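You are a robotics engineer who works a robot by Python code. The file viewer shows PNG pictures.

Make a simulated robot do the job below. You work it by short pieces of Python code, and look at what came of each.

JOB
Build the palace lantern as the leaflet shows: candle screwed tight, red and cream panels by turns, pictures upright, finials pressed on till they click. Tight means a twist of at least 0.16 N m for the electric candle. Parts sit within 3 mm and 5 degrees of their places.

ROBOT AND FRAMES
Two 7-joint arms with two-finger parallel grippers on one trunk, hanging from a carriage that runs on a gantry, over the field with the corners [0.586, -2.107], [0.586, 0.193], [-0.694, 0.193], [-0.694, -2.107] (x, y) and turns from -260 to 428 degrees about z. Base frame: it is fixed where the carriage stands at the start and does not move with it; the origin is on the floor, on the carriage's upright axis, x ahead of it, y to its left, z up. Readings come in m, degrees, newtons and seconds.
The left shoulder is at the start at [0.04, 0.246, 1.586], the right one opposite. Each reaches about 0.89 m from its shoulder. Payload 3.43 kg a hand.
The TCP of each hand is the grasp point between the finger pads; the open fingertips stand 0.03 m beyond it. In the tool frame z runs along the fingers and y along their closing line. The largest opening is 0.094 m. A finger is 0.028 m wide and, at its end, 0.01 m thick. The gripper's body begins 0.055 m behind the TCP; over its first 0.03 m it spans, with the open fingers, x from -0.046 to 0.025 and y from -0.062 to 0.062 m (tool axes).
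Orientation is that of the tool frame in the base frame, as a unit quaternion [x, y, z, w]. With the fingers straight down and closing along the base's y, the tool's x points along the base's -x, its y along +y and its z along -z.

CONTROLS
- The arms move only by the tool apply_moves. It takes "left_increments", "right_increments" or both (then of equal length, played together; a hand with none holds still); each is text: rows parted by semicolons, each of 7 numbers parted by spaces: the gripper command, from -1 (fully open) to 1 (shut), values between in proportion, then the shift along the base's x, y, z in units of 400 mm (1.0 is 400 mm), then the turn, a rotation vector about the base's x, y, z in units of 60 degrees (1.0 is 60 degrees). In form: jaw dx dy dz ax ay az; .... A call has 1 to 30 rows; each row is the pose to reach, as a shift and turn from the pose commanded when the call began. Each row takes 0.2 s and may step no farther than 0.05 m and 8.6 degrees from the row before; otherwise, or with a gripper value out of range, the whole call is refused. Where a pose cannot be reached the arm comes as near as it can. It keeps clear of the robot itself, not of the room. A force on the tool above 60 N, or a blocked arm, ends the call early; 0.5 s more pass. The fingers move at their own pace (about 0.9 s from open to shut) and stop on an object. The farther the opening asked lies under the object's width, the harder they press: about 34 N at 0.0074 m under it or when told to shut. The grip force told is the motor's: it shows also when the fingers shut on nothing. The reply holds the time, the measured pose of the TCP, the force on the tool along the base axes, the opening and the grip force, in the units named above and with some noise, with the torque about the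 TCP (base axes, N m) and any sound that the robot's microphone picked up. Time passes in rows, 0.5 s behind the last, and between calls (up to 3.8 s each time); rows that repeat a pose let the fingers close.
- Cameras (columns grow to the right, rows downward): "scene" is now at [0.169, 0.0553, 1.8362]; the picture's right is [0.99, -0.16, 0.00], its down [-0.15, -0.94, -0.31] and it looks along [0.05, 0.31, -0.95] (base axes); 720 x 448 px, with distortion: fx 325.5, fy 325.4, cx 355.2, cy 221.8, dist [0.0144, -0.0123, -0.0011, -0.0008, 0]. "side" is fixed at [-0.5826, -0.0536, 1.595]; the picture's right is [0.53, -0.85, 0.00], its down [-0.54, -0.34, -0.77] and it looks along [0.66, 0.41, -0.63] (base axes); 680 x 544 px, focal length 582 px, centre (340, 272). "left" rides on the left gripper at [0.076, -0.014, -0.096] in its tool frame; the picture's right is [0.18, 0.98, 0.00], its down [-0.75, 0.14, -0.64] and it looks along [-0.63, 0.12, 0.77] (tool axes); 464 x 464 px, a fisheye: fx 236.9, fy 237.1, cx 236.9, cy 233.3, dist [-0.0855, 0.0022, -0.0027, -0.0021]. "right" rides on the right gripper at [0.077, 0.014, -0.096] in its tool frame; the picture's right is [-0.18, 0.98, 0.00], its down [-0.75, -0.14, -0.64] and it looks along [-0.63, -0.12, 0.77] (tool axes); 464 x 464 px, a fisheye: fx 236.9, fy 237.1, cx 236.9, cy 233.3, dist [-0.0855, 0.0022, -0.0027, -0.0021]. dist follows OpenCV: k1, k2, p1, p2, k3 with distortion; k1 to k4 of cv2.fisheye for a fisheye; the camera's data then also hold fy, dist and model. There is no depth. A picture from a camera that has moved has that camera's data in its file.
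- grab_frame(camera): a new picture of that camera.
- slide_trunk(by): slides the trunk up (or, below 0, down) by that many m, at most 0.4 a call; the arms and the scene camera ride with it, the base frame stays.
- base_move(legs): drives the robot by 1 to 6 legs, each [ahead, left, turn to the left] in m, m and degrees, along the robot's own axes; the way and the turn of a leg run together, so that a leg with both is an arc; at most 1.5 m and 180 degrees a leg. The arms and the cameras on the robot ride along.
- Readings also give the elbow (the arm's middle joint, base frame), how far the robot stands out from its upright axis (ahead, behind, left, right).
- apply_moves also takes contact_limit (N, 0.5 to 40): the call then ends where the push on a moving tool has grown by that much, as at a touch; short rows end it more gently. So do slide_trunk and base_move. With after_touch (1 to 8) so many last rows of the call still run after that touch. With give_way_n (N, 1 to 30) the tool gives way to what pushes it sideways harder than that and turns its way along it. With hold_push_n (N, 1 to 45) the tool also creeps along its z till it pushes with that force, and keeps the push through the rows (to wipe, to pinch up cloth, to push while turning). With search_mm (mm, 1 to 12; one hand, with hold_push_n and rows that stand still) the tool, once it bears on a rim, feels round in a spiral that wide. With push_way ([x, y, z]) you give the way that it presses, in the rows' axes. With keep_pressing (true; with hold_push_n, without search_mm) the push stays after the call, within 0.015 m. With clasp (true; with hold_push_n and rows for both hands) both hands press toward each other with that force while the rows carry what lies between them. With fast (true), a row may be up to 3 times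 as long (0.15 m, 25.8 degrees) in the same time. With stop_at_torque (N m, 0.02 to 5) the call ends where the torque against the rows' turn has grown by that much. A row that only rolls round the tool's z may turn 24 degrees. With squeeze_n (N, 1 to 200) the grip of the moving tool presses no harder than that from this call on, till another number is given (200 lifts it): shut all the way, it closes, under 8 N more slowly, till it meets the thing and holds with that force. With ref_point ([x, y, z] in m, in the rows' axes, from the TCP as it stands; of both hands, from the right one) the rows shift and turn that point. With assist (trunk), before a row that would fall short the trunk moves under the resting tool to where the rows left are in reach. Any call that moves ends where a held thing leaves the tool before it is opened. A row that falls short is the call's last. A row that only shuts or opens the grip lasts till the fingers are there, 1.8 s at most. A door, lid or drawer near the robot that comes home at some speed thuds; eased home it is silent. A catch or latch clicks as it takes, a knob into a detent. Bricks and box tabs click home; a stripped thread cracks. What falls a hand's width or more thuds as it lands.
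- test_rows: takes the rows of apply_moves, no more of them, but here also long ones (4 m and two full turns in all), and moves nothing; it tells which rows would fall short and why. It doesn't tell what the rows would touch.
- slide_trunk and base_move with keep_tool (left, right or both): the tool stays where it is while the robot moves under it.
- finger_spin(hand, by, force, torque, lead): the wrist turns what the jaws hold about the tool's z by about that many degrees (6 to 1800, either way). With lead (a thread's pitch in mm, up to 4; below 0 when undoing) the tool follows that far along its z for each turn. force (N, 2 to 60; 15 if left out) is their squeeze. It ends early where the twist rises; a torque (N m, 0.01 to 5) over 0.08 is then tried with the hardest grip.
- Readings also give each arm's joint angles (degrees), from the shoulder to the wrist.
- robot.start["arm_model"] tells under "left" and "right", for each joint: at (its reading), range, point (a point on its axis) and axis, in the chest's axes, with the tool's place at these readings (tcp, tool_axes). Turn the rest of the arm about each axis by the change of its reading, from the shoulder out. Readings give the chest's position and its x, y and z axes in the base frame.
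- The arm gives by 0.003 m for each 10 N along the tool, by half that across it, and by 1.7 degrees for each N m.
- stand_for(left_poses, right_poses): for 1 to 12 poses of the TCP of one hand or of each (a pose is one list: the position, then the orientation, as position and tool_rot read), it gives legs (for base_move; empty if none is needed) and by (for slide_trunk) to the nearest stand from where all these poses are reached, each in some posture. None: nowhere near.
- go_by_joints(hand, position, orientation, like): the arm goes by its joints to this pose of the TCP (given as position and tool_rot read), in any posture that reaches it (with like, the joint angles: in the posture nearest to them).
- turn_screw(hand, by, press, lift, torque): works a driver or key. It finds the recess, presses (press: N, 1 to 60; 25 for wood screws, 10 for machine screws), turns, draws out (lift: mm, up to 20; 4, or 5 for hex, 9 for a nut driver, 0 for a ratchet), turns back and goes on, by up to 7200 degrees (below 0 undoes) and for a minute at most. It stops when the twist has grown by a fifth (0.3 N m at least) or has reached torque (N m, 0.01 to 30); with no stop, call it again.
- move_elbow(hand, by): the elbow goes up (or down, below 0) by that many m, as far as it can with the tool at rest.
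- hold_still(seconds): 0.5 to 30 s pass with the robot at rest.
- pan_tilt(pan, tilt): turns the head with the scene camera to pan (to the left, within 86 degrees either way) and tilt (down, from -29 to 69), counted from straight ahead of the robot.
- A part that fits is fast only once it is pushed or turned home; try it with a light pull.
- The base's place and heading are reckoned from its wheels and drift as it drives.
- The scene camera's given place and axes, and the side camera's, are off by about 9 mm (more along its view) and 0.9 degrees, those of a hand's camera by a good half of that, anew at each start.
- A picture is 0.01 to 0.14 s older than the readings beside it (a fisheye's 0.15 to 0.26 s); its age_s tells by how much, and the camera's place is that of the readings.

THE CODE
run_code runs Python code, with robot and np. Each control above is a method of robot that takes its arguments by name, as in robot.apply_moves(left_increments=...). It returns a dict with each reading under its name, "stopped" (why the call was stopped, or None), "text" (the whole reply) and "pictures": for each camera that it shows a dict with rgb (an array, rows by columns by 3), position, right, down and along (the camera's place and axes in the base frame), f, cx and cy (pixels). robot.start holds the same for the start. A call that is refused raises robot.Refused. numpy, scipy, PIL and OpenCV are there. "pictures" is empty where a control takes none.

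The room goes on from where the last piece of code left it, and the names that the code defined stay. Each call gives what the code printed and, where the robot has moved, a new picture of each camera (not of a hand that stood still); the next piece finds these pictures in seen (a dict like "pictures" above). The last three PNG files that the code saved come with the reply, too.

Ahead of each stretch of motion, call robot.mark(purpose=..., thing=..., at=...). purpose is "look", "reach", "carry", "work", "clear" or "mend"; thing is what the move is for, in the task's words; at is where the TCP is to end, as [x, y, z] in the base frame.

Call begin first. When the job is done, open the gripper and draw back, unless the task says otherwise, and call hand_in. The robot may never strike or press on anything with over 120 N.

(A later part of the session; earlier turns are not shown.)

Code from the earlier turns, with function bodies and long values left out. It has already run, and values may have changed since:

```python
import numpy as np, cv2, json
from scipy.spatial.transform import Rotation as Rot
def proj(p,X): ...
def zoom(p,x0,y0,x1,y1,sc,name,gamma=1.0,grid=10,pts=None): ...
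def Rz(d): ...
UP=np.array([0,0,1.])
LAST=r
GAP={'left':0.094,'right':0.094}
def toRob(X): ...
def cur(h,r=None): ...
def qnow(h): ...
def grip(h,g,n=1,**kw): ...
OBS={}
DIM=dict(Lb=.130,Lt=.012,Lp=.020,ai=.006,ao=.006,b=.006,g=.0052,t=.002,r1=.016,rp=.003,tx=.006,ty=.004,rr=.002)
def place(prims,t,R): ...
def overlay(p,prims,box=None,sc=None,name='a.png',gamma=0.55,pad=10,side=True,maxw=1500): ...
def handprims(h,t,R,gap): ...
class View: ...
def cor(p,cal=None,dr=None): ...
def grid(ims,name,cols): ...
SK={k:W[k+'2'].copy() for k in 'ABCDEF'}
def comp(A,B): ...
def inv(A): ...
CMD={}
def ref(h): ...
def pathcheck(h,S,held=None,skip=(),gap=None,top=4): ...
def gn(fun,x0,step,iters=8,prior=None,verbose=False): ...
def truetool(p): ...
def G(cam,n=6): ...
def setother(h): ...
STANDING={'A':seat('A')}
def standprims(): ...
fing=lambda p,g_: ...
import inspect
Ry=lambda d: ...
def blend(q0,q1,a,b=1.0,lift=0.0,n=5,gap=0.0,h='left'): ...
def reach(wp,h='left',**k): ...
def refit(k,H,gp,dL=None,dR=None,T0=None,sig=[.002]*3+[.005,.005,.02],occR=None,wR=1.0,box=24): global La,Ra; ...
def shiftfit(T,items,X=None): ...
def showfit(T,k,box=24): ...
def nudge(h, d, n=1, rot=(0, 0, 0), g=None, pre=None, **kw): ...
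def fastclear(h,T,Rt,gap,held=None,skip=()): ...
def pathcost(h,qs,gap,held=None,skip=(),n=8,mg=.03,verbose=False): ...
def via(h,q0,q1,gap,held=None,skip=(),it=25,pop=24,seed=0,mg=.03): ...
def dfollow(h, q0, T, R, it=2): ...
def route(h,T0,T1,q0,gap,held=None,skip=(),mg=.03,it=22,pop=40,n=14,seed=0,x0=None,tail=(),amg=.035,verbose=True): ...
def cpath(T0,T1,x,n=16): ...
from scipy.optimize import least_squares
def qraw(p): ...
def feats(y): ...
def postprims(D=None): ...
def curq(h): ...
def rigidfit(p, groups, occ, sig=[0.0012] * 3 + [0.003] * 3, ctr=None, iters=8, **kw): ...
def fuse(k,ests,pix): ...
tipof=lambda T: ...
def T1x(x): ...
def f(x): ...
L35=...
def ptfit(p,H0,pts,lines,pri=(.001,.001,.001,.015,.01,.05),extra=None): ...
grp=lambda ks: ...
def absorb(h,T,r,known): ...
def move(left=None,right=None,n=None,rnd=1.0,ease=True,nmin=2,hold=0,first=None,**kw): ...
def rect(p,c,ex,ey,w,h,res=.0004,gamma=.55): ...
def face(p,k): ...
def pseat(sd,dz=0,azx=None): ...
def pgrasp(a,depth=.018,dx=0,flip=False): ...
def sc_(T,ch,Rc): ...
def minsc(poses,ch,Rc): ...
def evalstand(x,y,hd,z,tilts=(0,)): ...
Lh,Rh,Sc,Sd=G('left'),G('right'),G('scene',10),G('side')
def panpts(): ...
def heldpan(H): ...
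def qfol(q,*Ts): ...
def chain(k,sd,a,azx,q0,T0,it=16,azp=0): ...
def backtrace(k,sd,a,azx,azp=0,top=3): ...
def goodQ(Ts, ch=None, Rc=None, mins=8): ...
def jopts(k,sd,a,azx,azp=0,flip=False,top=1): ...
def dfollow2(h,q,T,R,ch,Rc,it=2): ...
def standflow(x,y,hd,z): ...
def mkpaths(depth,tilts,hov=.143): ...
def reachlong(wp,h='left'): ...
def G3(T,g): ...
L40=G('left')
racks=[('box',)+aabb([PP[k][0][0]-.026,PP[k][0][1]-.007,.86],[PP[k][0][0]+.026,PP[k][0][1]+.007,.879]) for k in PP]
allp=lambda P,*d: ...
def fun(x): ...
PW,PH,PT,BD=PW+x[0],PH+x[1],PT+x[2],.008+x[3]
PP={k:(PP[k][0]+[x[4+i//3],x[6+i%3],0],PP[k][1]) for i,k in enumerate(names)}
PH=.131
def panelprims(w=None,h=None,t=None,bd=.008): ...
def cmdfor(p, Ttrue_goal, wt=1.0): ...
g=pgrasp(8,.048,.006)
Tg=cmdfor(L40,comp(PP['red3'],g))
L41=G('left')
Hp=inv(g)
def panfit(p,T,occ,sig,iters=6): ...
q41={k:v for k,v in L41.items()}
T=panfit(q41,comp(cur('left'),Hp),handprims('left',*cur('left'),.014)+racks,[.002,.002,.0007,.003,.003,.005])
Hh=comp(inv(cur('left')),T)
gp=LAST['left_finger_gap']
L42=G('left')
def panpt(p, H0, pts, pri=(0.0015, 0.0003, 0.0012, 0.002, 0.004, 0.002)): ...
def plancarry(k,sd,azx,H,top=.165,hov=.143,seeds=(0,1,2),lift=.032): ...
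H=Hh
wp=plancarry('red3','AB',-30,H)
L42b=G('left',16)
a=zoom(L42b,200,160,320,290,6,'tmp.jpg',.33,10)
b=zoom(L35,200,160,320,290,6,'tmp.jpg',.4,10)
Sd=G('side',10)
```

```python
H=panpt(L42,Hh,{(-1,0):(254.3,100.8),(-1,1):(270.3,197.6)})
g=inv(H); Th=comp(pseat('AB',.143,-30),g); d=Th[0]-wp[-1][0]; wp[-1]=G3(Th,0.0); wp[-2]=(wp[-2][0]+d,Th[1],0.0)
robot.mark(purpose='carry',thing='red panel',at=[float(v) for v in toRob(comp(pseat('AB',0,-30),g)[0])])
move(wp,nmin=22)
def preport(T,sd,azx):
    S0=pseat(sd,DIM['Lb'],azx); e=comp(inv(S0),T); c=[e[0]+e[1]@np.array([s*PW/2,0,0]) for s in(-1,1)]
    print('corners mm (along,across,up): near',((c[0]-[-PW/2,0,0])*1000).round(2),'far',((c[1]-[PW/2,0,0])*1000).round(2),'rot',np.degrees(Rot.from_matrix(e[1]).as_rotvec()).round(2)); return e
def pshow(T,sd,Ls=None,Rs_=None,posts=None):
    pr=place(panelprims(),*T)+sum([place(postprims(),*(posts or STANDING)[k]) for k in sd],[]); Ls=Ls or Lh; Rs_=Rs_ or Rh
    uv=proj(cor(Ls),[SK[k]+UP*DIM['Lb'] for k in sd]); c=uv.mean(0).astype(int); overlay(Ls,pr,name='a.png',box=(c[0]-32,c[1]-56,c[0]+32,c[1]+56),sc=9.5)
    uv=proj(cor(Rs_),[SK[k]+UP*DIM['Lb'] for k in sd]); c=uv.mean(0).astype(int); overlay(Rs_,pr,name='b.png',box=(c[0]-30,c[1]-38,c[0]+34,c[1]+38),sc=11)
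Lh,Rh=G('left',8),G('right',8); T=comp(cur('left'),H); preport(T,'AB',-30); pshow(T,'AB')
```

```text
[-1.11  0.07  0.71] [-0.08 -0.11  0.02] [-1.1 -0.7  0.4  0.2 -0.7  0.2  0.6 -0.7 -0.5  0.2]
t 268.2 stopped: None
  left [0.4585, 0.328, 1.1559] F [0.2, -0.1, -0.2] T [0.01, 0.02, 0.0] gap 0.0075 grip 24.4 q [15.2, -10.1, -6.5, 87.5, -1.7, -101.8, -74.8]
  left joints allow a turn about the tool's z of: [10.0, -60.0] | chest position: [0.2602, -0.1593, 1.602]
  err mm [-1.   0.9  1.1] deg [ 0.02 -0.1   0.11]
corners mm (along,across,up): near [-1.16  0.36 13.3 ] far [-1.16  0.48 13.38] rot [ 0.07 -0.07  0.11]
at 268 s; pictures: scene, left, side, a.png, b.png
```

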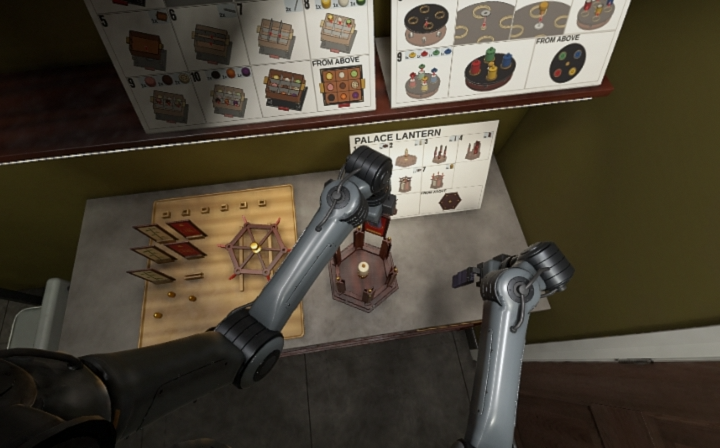

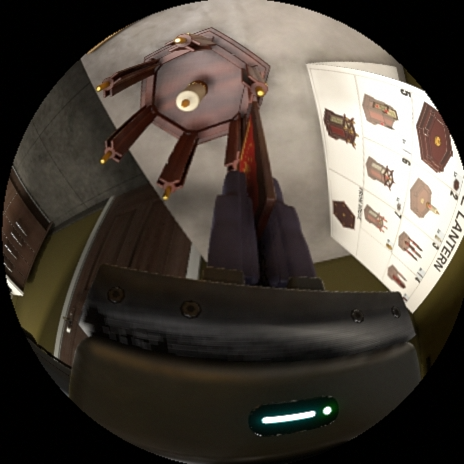

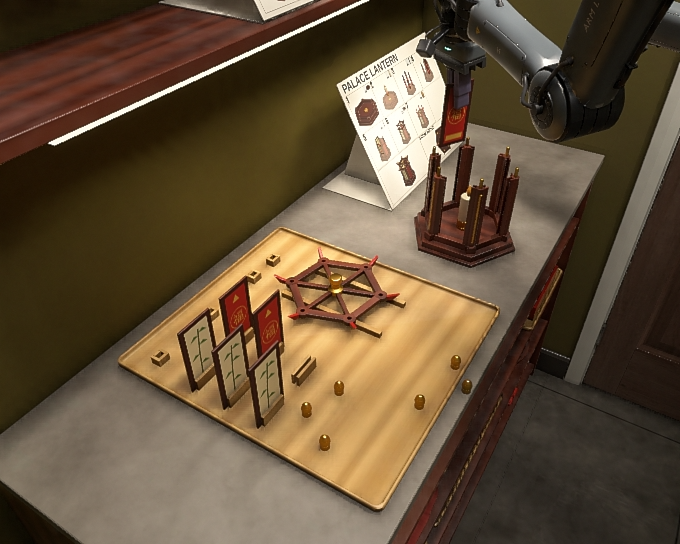

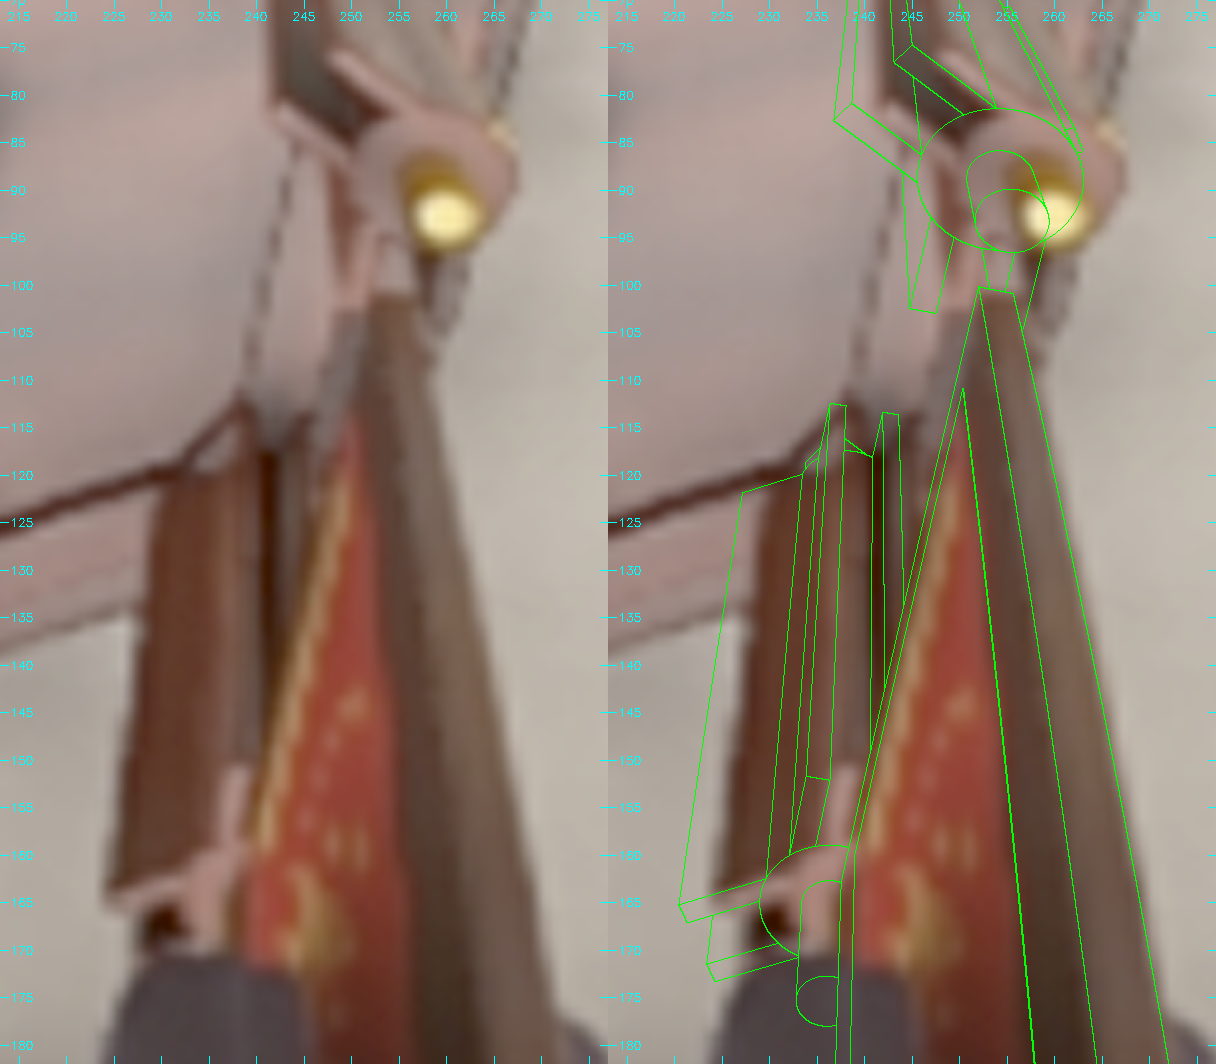

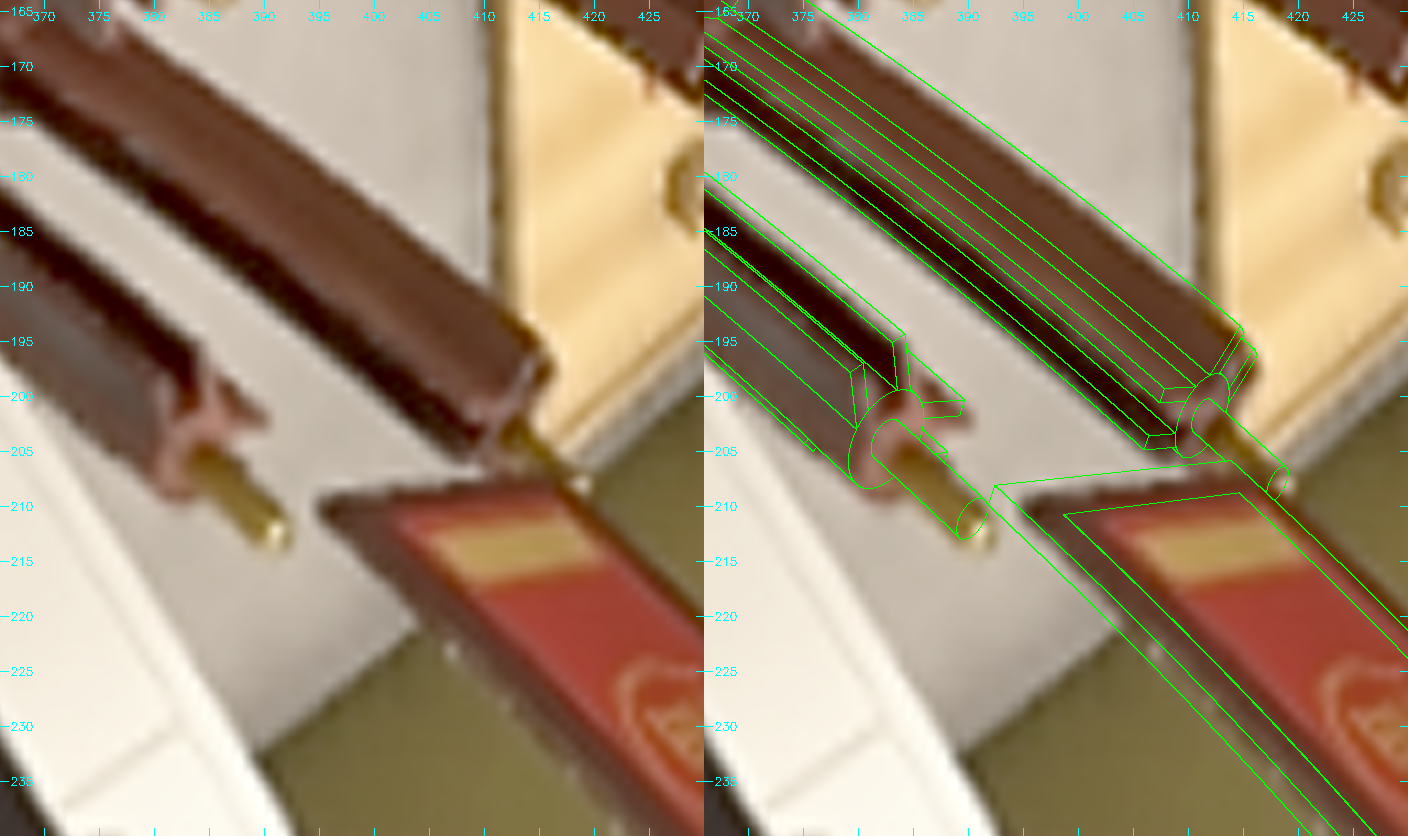

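```python
def topprims(L=.03):
    D=dict(DIM); D['Lb']=L; P=postprims(D); return place([P[0]]+P[2:7],UP*(DIM['Lb']-L),np.eye(3))
def topsfit(p,ks,occ,x0=None,rounds=2,sig=(.005,.005,.001,.01),pads=(6,3)):
    # shift (x,y,z,yaw) of the post tops ks that explains the picture; returns transform model->apparent
    c=np.mean([SK[k] for k in ks],0)+UP*DIM['Lb']; x=np.zeros(4) if x0 is None else np.array(x0,float)
    tf=lambda x:(c+x[:3]-Rz(np.degrees(x[3]))@c,Rz(np.degrees(x[3])))
    grp_=[place(postprims(),*STANDING[k]) for k in ks]
    for r in range(rounds):
        Vs=[]
        for k,gq in zip(ks,grp_):
            u=proj(cor(p),(tf(x)[0]+tf(x)[1]@(SK[k]+UP*(DIM['Lb']+.004))))[0]; rad=22*.2/np.linalg.norm(cor(p)['position']-SK[k]-UP*.13)
            v=View(p,place(gq,*tf(x)),occ=occ,pad=pads[min(r,len(pads)-1)],grow=2,keep=lambda U,V,u=u,rad=rad:(U-u[0])**2+(V-u[1])**2<rad**2); Vs.append(v)
        fun=lambda y:np.concatenate([v.res(place(gq,*tf(y))) for v,gq in zip(Vs,grp_)])
        x,sd,cst,rms=gn(fun,x,[.0004]*3+[.004],6,(np.zeros(4),np.array(sig)))
    print(p['cam'],ks,'shift',(x[:3]*1000).round(2),'yaw',np.degrees(x[3]).round(2),'sd',(sd[:3]*1000).round(2),'rms %.3f'%rms); return tf(x),x
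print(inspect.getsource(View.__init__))
```

```text
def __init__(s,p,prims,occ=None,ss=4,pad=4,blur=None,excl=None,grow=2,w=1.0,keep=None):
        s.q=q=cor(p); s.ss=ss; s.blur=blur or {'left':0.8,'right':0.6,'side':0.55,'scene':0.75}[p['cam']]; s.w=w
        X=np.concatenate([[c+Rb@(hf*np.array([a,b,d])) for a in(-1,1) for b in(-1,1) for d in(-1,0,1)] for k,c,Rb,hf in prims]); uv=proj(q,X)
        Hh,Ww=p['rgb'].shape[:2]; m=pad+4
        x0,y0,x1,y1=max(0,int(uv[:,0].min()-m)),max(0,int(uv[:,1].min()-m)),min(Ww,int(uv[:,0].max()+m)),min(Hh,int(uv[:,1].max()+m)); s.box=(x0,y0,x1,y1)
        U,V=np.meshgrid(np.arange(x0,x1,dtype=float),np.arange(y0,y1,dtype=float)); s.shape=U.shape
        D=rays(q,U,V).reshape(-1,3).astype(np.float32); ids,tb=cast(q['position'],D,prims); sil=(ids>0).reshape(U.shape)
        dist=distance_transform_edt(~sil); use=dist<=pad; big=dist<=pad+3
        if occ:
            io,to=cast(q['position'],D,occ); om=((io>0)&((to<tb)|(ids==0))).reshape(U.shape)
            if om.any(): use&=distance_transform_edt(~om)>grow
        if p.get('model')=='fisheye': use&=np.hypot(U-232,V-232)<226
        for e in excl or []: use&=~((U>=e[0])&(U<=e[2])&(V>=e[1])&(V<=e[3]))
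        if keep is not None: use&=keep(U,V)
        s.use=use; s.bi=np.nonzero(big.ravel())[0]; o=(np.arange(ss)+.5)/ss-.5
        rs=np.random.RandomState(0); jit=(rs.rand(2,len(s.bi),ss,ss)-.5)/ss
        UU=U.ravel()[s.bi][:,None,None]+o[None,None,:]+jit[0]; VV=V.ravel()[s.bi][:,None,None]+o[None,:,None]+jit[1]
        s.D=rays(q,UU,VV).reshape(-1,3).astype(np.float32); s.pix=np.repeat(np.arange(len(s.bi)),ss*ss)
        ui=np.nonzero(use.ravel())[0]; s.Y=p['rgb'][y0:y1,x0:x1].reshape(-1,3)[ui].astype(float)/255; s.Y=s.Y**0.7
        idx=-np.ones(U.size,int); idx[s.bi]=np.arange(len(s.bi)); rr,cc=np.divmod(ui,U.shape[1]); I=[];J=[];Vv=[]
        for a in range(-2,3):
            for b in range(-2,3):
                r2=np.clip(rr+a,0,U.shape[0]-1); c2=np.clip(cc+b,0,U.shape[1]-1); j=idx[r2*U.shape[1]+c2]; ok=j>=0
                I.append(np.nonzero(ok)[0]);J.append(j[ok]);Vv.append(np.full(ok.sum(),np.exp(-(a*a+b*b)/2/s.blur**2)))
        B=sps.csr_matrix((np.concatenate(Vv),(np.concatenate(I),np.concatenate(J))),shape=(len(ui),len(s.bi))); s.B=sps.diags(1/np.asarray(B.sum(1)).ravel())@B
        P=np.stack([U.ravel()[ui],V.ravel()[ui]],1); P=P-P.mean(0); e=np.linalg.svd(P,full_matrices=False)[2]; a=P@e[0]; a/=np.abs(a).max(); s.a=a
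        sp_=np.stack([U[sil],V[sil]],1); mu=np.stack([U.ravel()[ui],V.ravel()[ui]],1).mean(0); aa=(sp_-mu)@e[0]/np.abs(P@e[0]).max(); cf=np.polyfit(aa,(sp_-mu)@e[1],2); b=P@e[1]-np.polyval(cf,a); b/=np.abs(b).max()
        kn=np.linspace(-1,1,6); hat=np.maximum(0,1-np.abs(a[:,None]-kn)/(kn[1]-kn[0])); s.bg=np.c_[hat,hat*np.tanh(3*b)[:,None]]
at 268 s; pictures: none, as the robot has not moved
```

```python
occ=place(panelprims(),*T)+handprims('left',*cur('left'),gp)
nrm=pseat('AB',0,-30)[1][:,1]; x0=np.r_[nrm*.0035,0]
for ks in('A','B','AB','CDEF'):
    D_,x=topsfit(Lh,ks,occ,x0,sig=(.005,.005,.0007,.01))
    if ks=='AB': DAB=D_
Tm=comp(inv(DAB),T); e=preport(Tm,'AB',-30)
pshow(T,'AB',posts={k:comp(DAB,STANDING[k]) for k in 'AB'})
```

```text
left A shift [ 1.02  3.57 -0.08] yaw -0.08 sd [0.23 0.16 0.66] rms 0.043
left B shift [ 0.33  3.45 -0.06] yaw 0.13 sd [0.54 0.41 0.68] rms 0.022
left AB shift [ 0.93  3.45 -0.36] yaw -0.22 sd [0.21 0.16 0.56] rms 0.039
left CDEF shift [ 1.24  2.87 -1.69] yaw -0.11 sd [0.1  0.14 0.22] rms 0.043
corners mm (along,across,up): near [-0.25 -3.23 13.65] far [-0.25 -2.85 13.74] rot [ 0.07 -0.07  0.33]
at 268 s; pictures: a.png, b.png
```

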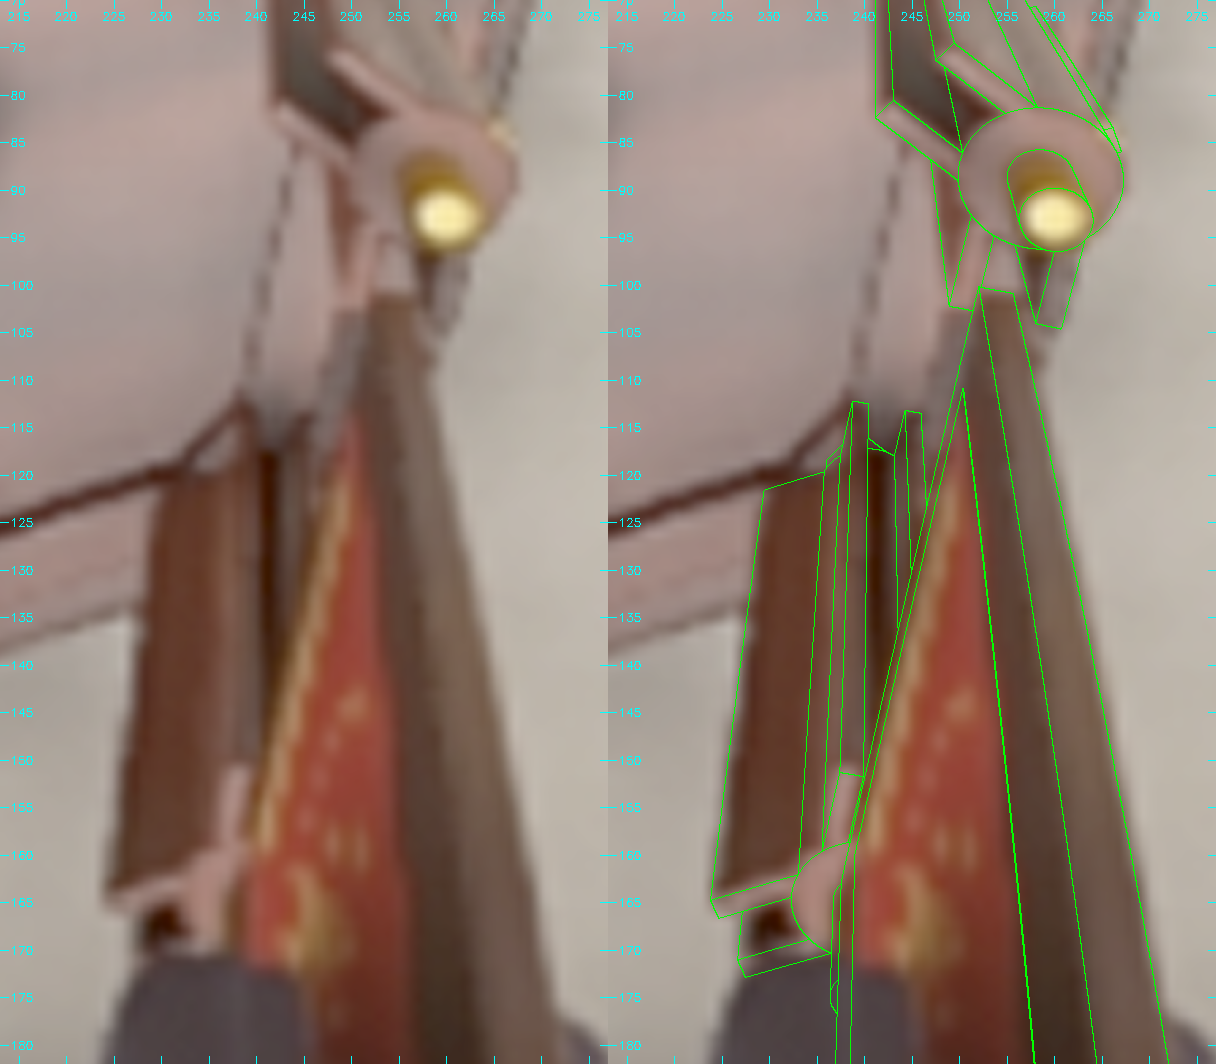

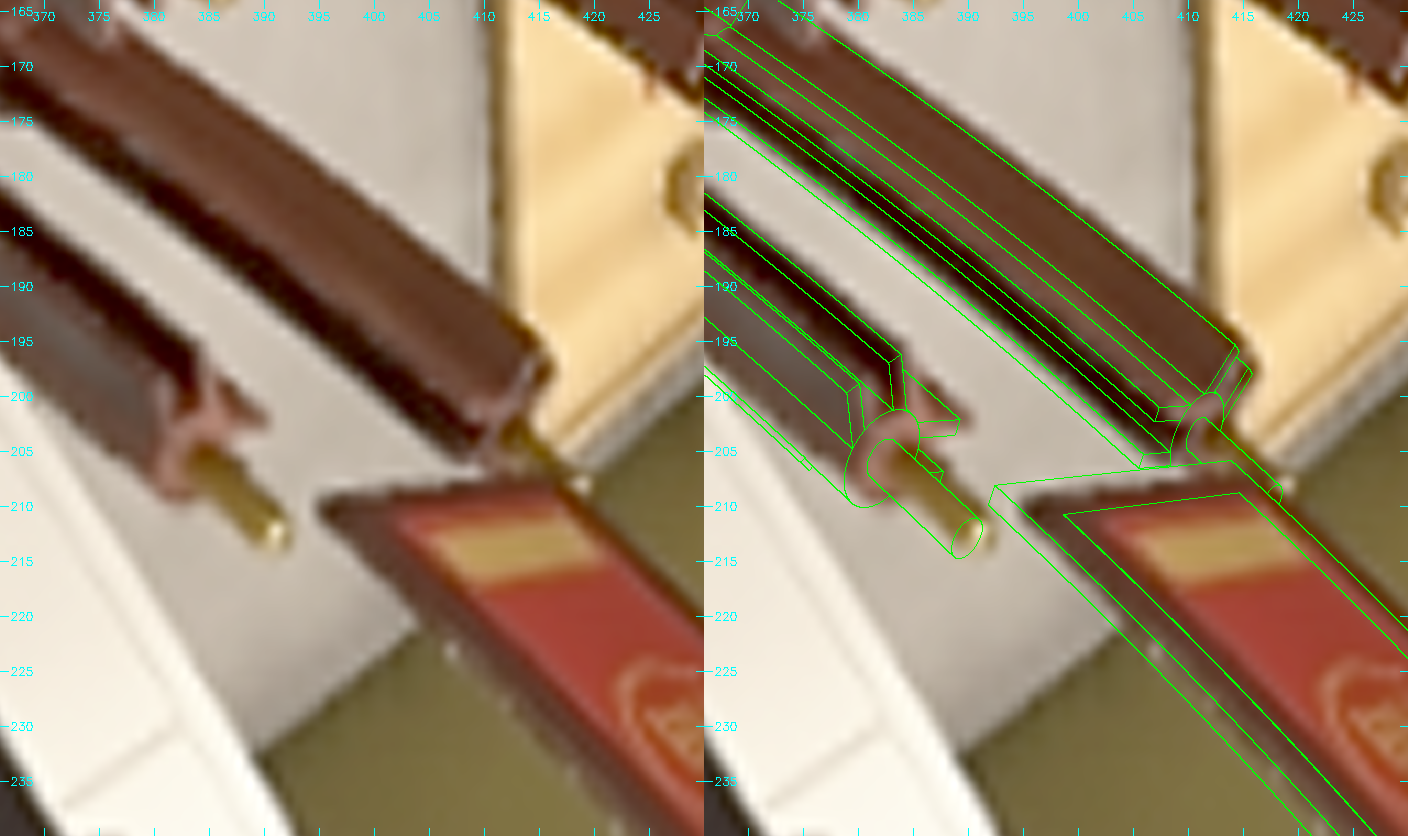

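```python
def pinsert(sd,azx,along,across,up,yaw=0,lim=4):
    Rs_=pseat(sd,0,azx)[1]; pre=Rs_@np.array([-along,-across,0])/1000+UP*(-(up-6)/1000); n=20
    return nudge('left',[0,0,-(DIM['Lb']+.006+.006)],n,pre=pre,rot=(0,0,-yaw),contact_limit=lim)
robot.mark(purpose='work',thing='red panel',at=[float(v) for v in toRob(comp(pseat('AB',0,-30),inv(H))[0])])
r=pinsert('AB',-30,-.1,-2.5,14,.3)
Lh,Rh=G('left',8),G('right',8); T=comp(cur('left'),H); preport(T,'AB',-30)
pr=standprims()+place(panelprims(),*pseat('AB',0,-30)); overlay(Rh,pr,name='a.png',box=(320,140,440,230),sc=7)
```

```text
t 275.0 stopped: stopped in row 22 (left hand): the force on the tool changed by as much as was asked; the commanded pose now lies on the row's line, as far along as the tool got
  left [0.4604, 0.3305, 1.0128] F [-0.5, 0.6, 0.8] T [-0.02, -0.01, -0.01] gap 0.0075 grip 24.8 q [17.4, -8.7, -4.5, 61.7, -3.8, -78.2, -75.1]
  left joints allow a turn about the tool's z of: [240.0, -20.0] | chest position: [0.2602, -0.1593, 1.602]
  moved mm [   1.9    2.5 -143.1]
corners mm (along,across,up): near [  -0.91    3.53 -129.76] far [  -0.91    3.1  -129.77] rot [-0.04  0.01 -0.38]
at 275 s; pictures: scene, left, side, a.png
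```

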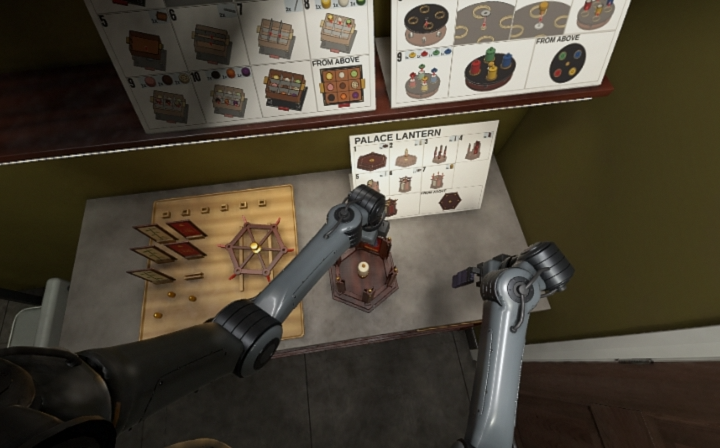

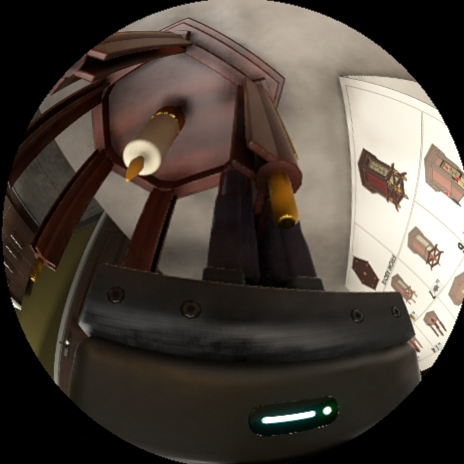

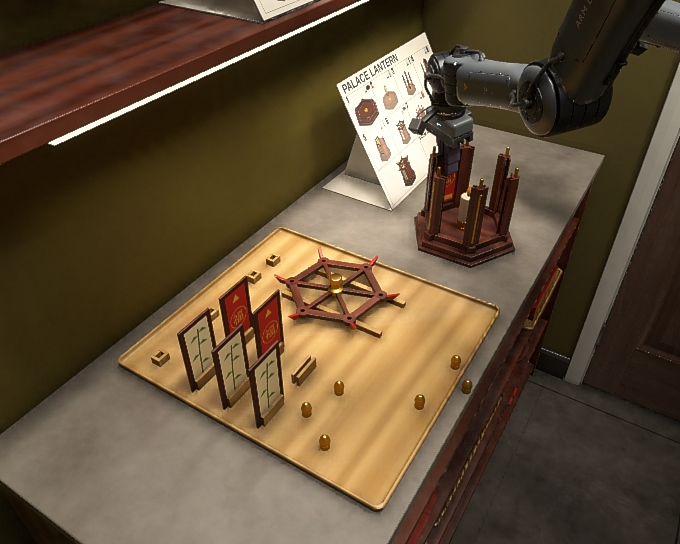

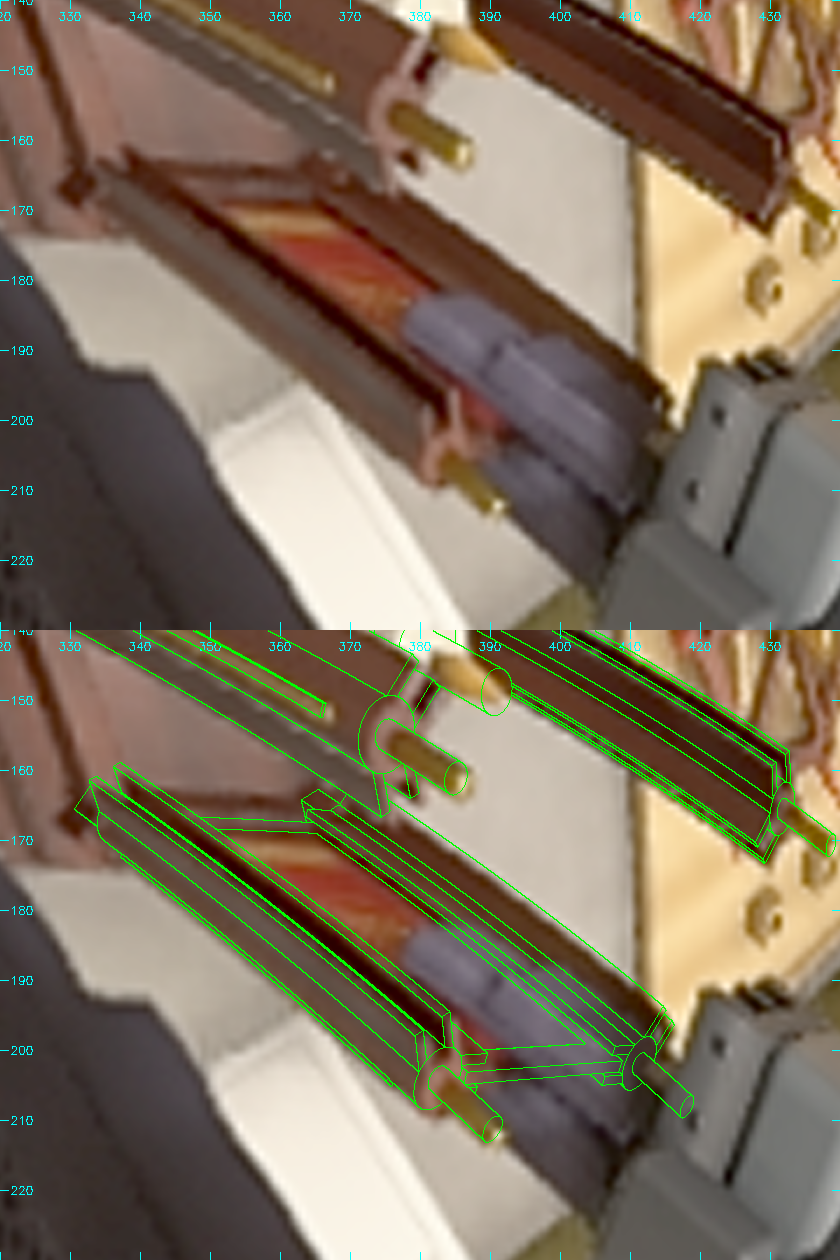

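```python
PLACED={}
def setpanel(sd):
    T=pseat(sd); PLACED[sd]=T; OBS['pan'+sd]=(T[0]+UP*PH/2,T[1],np.array([PW/2,.002,PH/2]))
def planreach(k,g,sd,azx,seeds=(0,1,2,3),azp=0,lift=.075,it=20):
    t1,R1=ref('left'); Tl=(t1+UP*lift,R1); Tg=comp((PP[k][0],Rz(azp)),g); Tp=(Tg[0]+UP*.062,Tg[1]); setother('left'); GAP['left']=.018
    for s in seeds:
        rw,bx,Q=route('left',Tl,Tp,qfol(qnow('left'),(t1+UP*lift/2,R1),Tl),.022,tail=[Tg],it=it,seed=s,mg=.025,amg=.03)
        wp=[(t1+UP*lift*.75,R1,.018),G3(Tl,.02)]+[(a,b,.022) for a,b,c in rw]
        Tl2=(Tg[0]+UP*.032,Tg[1]); Tq=comp(pseat(sd,.165,azx),g); sv=OBS.pop(k)
        rw2,bx2,Q2=route('left',Tl2,Tq,qfol(Q[-1],Tl2),.005,heldpan(inv(g)),tail=[comp(pseat(sd,dz,azx),g) for dz in(.14,.07,0)],it=14,skip=tuple(n for n in OBS if n.startswith('rack')),mg=.022,seed=s); OBS[k]=sv
        ok,t=reachlong(wp+[G3(Tg,0),G3(Tl2,0)]+rw2+[G3(comp(pseat(sd,-.003,azx),g),0)]); S,n,ok2,t2=reach(wp); print(n,ok,ok2,t[:150],t2[:150])
        if ok and ok2: break
    pathcheck('left',S,gap=.022,top=4,skip=tuple(n for n in OBS if n.startswith('pan'))); print(np.array([w[0] for w in wp]).round(3)); print(Q[1::3].round()); return wp
setpanel('AB')
gn_=pgrasp(10,.048,.005); wp=planreach('red2',gn_,'CD',30)
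```

```text
len 0.57 turn 46 dj 110 hand +0.000 env 0.030 body 0.042 lim 18 j2 -4 pen 0.22 qend [  10.    5.   70.   70.   -6.  -83. -119.]
len 0.61 turn 51 dj 150 hand +0.000 env 0.044 body 0.023 lim 10 j2 -3 pen 0.23 qend [ -0.  -3. -30.  84.  12. -74.  -8.]
17 True True every row is in reach every row is in reach
[(('tip', 'postB'), (0.0076, 0)), (('tip', 'postA'), (0.0087, 0)), (('finger', 'postA'), (0.0091, 0)), (('finger', 'postB'), (0.0132, 0))]
[[ 0.462  0.332  1.069]
 [ 0.462  0.332  1.088]
 [ 0.382  0.353  1.112]
 [ 0.297  0.365  1.124]
 [ 0.211  0.37   1.124]
 [ 0.128  0.371  1.117]
 [ 0.053  0.371  1.102]
 [-0.009  0.373  1.083]
 [-0.054  0.38   1.062]
 [-0.078  0.395  1.041]]
[[   7.    0.   -7.   94.   -3.  -95.  -72.]
 [  -5.    4.    8.  108.   -5.  -97.  -81.]
 [  -8.   -2.   32.  109.   -8.  -97. -100.]
 [  -0.   -3.   53.   98.   -9.  -96. -115.]
 [  10.    2.   70.   82.   -6.  -94. -119.]]
at 275 s; pictures: scene, side
```

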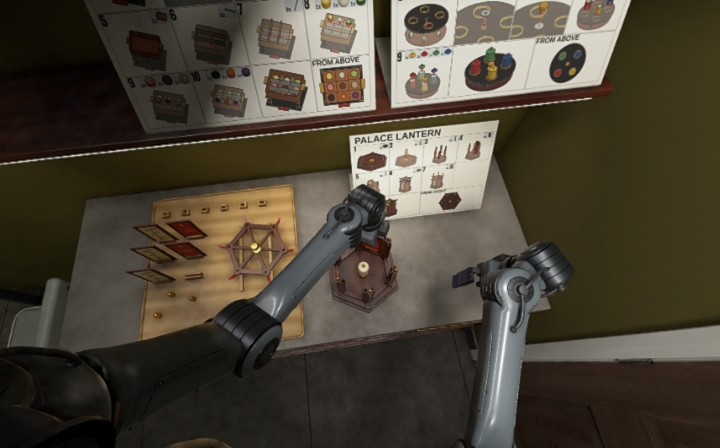

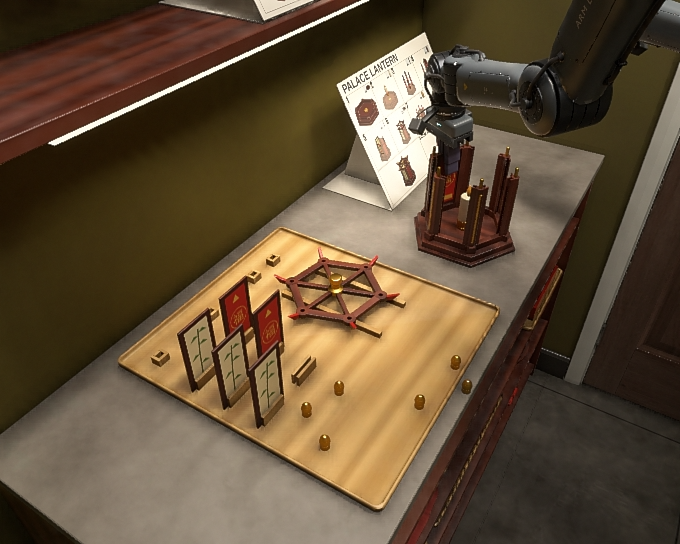

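```python
def gopre(wp,k,g,thing,azp=0):
    global Lp
    robot.mark(purpose='reach',thing=thing,at=[float(v) for v in toRob(comp((PP[k][0],Rz(azp)),g)[0])])
    move(wp,first=.018); Lp=G('left',8)
    others=sum([place(panelprims(),*PP[j]) for j in PP if j!=k and j in OBS],[])
    D_=rigidfit(Lp,[place(panelprims(),*PP[j]) for j in PP if j in OBS and np.linalg.norm(PP[j][0]-PP[k][0])<.1],racks+fing(Lp,.022),sig=[.003,.003,.002,.002,.002,.002],ctr=PP[k][0]+UP*.1,pad=5,grow=2,iters=8,ss=3)
    T=comp(D_,PP[k]); D2=rigidfit(Lp,[place(panelprims(),*T)],racks+others+fing(Lp,.022),sig=[.001,.001,.0005,.006,.002,.004],ctr=T[0]+UP*.1,pad=3,grow=2,iters=6); T=comp(D2,T)
    print('top middle apparent - model',((T[0]+T[1][:,2]*PH-PP[k][0]-UP*PH)*1000).round(2))
    overlay(Lp,place(panelprims(),*T),name='a.png',box=(220,60,300,220),sc=6.5); return T
Tapp=gopre(wp,'red2',gn_,'red panel')
overlay(G('right',8),standprims()+place(panelprims(),*pseat('AB')),name='b.png',box=(320,140,440,230),sc=7)
```

```text
t 279.4 stopped: None
  left [-0.0805, 0.3919, 1.0393] F [0.0, 0.6, 0.7] T [0.01, -0.01, 0.0] gap 0.0212 grip 0.0 q [10.0, 1.8, 71.0, 82.4, -11.4, -93.1, -114.6]
  left joints allow a turn about the tool's z of: [120.0, -360.0] | chest position: [0.2601, -0.1593, 1.602]
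  err mm [-0.1 -1.5 -1.4] deg [0.3  0.02 0.39]
rigid [-0.16  1.34 -1.41] [0.05 0.01 0.41] sd [0.12 0.06 0.23] rms 0.057
rigid [ 0.34 -0.14  0.08] [-0.19  0.01 -0.18] sd [0.36 0.11 0.43] rms 0.041
top middle apparent - model [ 0.2   1.28 -1.33]
at 279 s; pictures: scene, left, side, a.png, b.png
```

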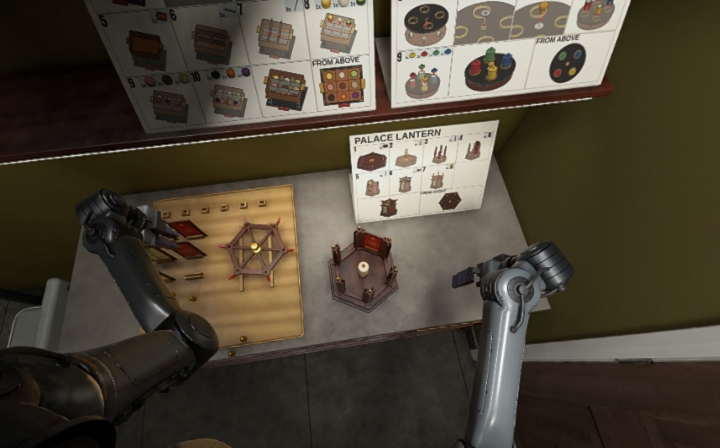

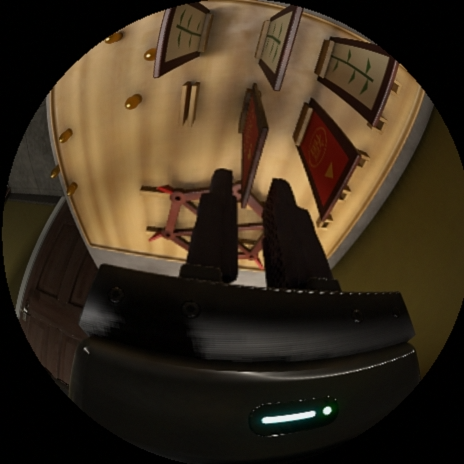

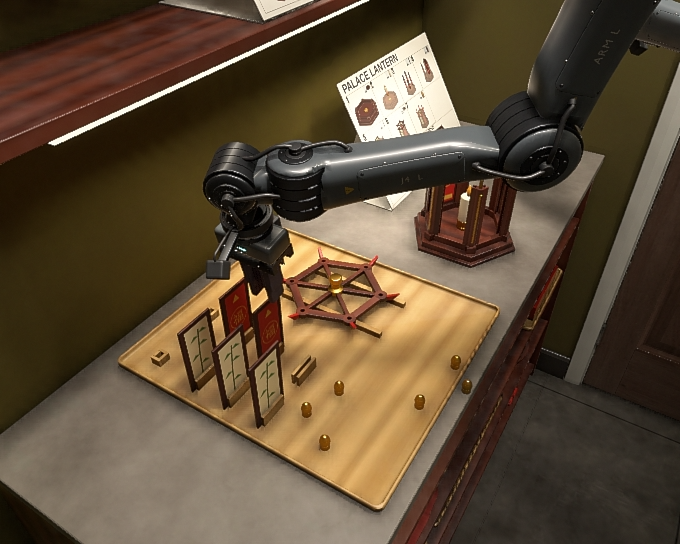

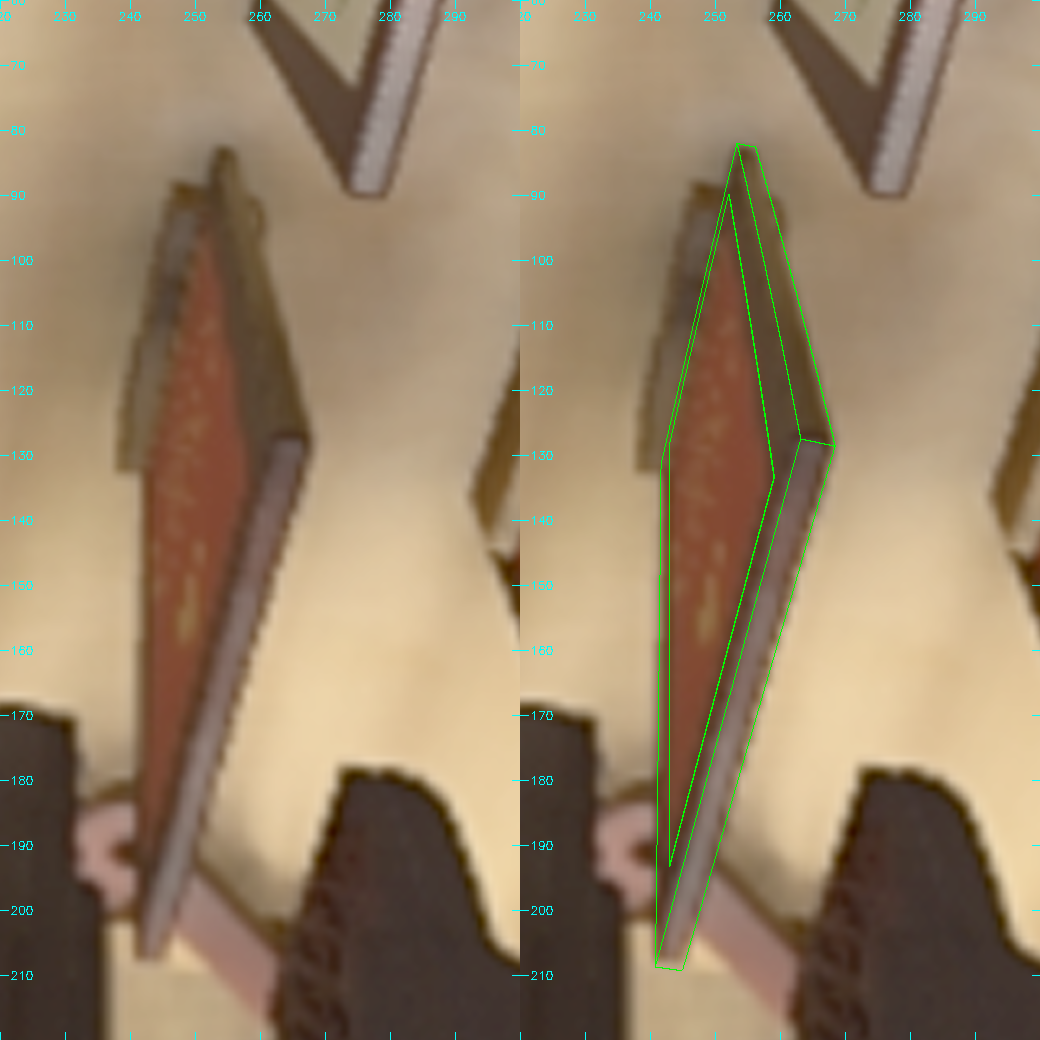

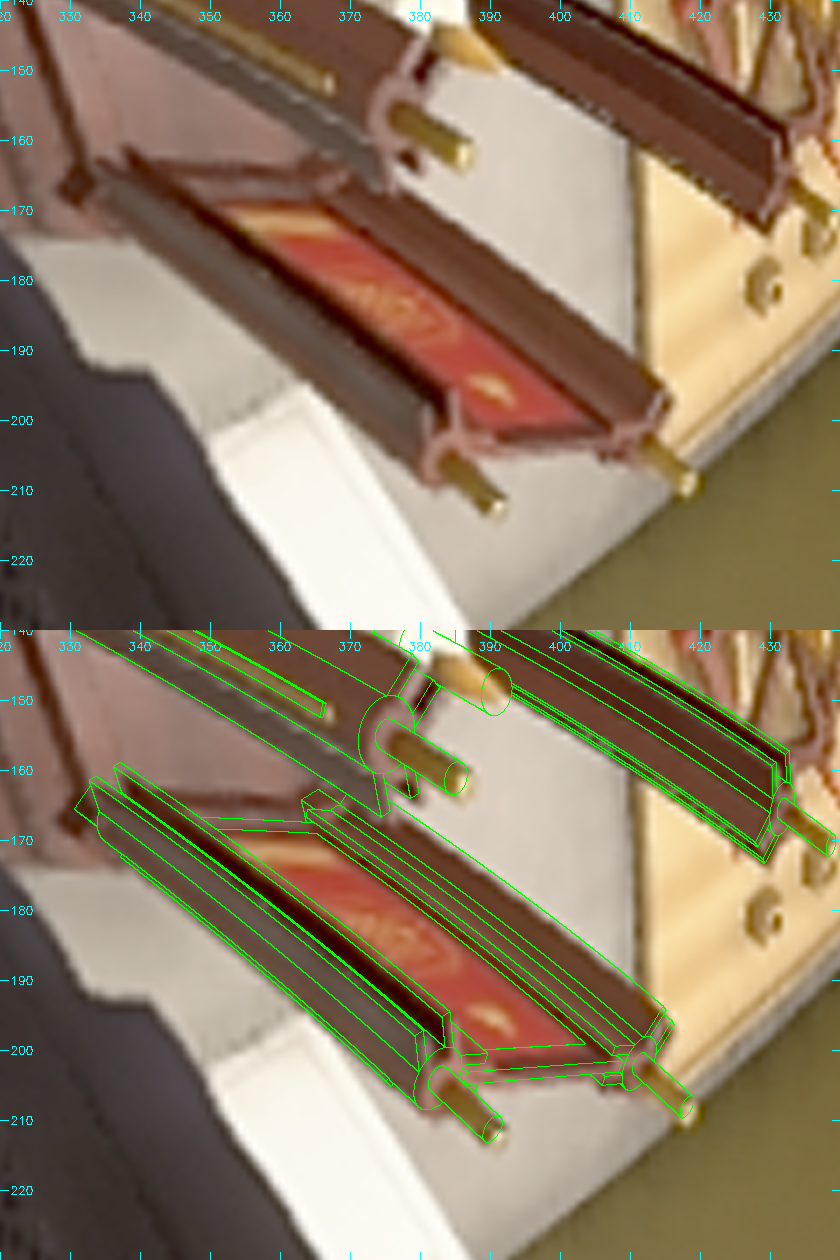

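```python
def grab(k,g,Tapp,azp=0):
    Ta=(Tapp[0]+Tapp[1][:,2]*.105-UP*.105,Rz(azp)); Tg=comp(Ta,g); Tg=(Tg[0]+.5*(ref('left')[0]-cur('left')[0]),Tg[1])
    move([(Tg[0]+UP*.04,Tg[1],.018),(Tg[0],Tg[1],.015)],n=5)
    grip('left',0.0,n=2,squeeze_n=22); p=G('left',8); H0=inv(g); H0=(H0[0]+[-.0008,0,0],H0[1]); Tt=cur('left')
    T=comp(Tt,H0); D2=rigidfit(p,[place(panelprims(),*T)],racks+handprims('left',*Tt,.004),sig=[.0015,.0003,.0007,.002,.003,.002],ctr=Tt[0],pad=3,grow=2,iters=6); T=comp(D2,T)
    overlay(p,place(panelprims(),*T),name='a.png',box=(220,70,300,225),sc=6.5); return comp(inv(Tt),T),p
H,Lg=grab('red2',gn_,Tapp)
wp=plancarry('red2','CD',30,H)
```

```text
t 280.9 stopped: None
  left [-0.0808, 0.3956, 0.9775] F [-1.2, -0.7, -0.7] T [0.0, 0.03, 0.04] gap 0.0155 grip 0.0 q [9.9, 5.2, 69.4, 68.5, -6.3, -82.8, -118.8]
  left joints allow a turn about the tool's z of: [190.0, -360.0] | chest position: [0.2602, -0.1593, 1.602]
  err mm [-0.6  0.6 -0.2] deg [-0.09 -0.33 -0.34]
t 281.8 stopped: None
  left [-0.0808, 0.3956, 0.9774] F [-0.3, 0.5, 0.8] T [-0.01, -0.03, 0.02] gap 0.0077 grip 26.0 q [9.9, 5.2, 69.4, 68.5, -6.4, -82.8, -118.8]
  left joints allow a turn about the tool's z of: [190.0, -360.0] | chest position: [0.2602, -0.1593, 1.602]
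Traceback (most recent call last):
  File "code180", line 8, in <module>
    H,Lg=grab('red2',gn_,Tapp)
         ~~~~^^^^^^^^^^^^^^^^^
  File "code180", line 5, in grab
    grip('left',0.0,n=2,squeeze_n=22); p=G('left',8); H0=inv(g); H0=(H0[0]+[-.0008,0,0],H0[1]); Tt=cur('left')
                                         ~^^^^^^^^^^
  File "code60", line 44, in G
    p=_G(cam,n); NG[0]+=1; p['n']=NG[0]; return p
  File "code13", line 11, in G
    p=grab(cam,n); p['cam']=cam; p['stand']=STAND
TypeError: grab() missing 1 required positional argument: 'Tapp'
at 282 s; pictures: scene, left, side
```

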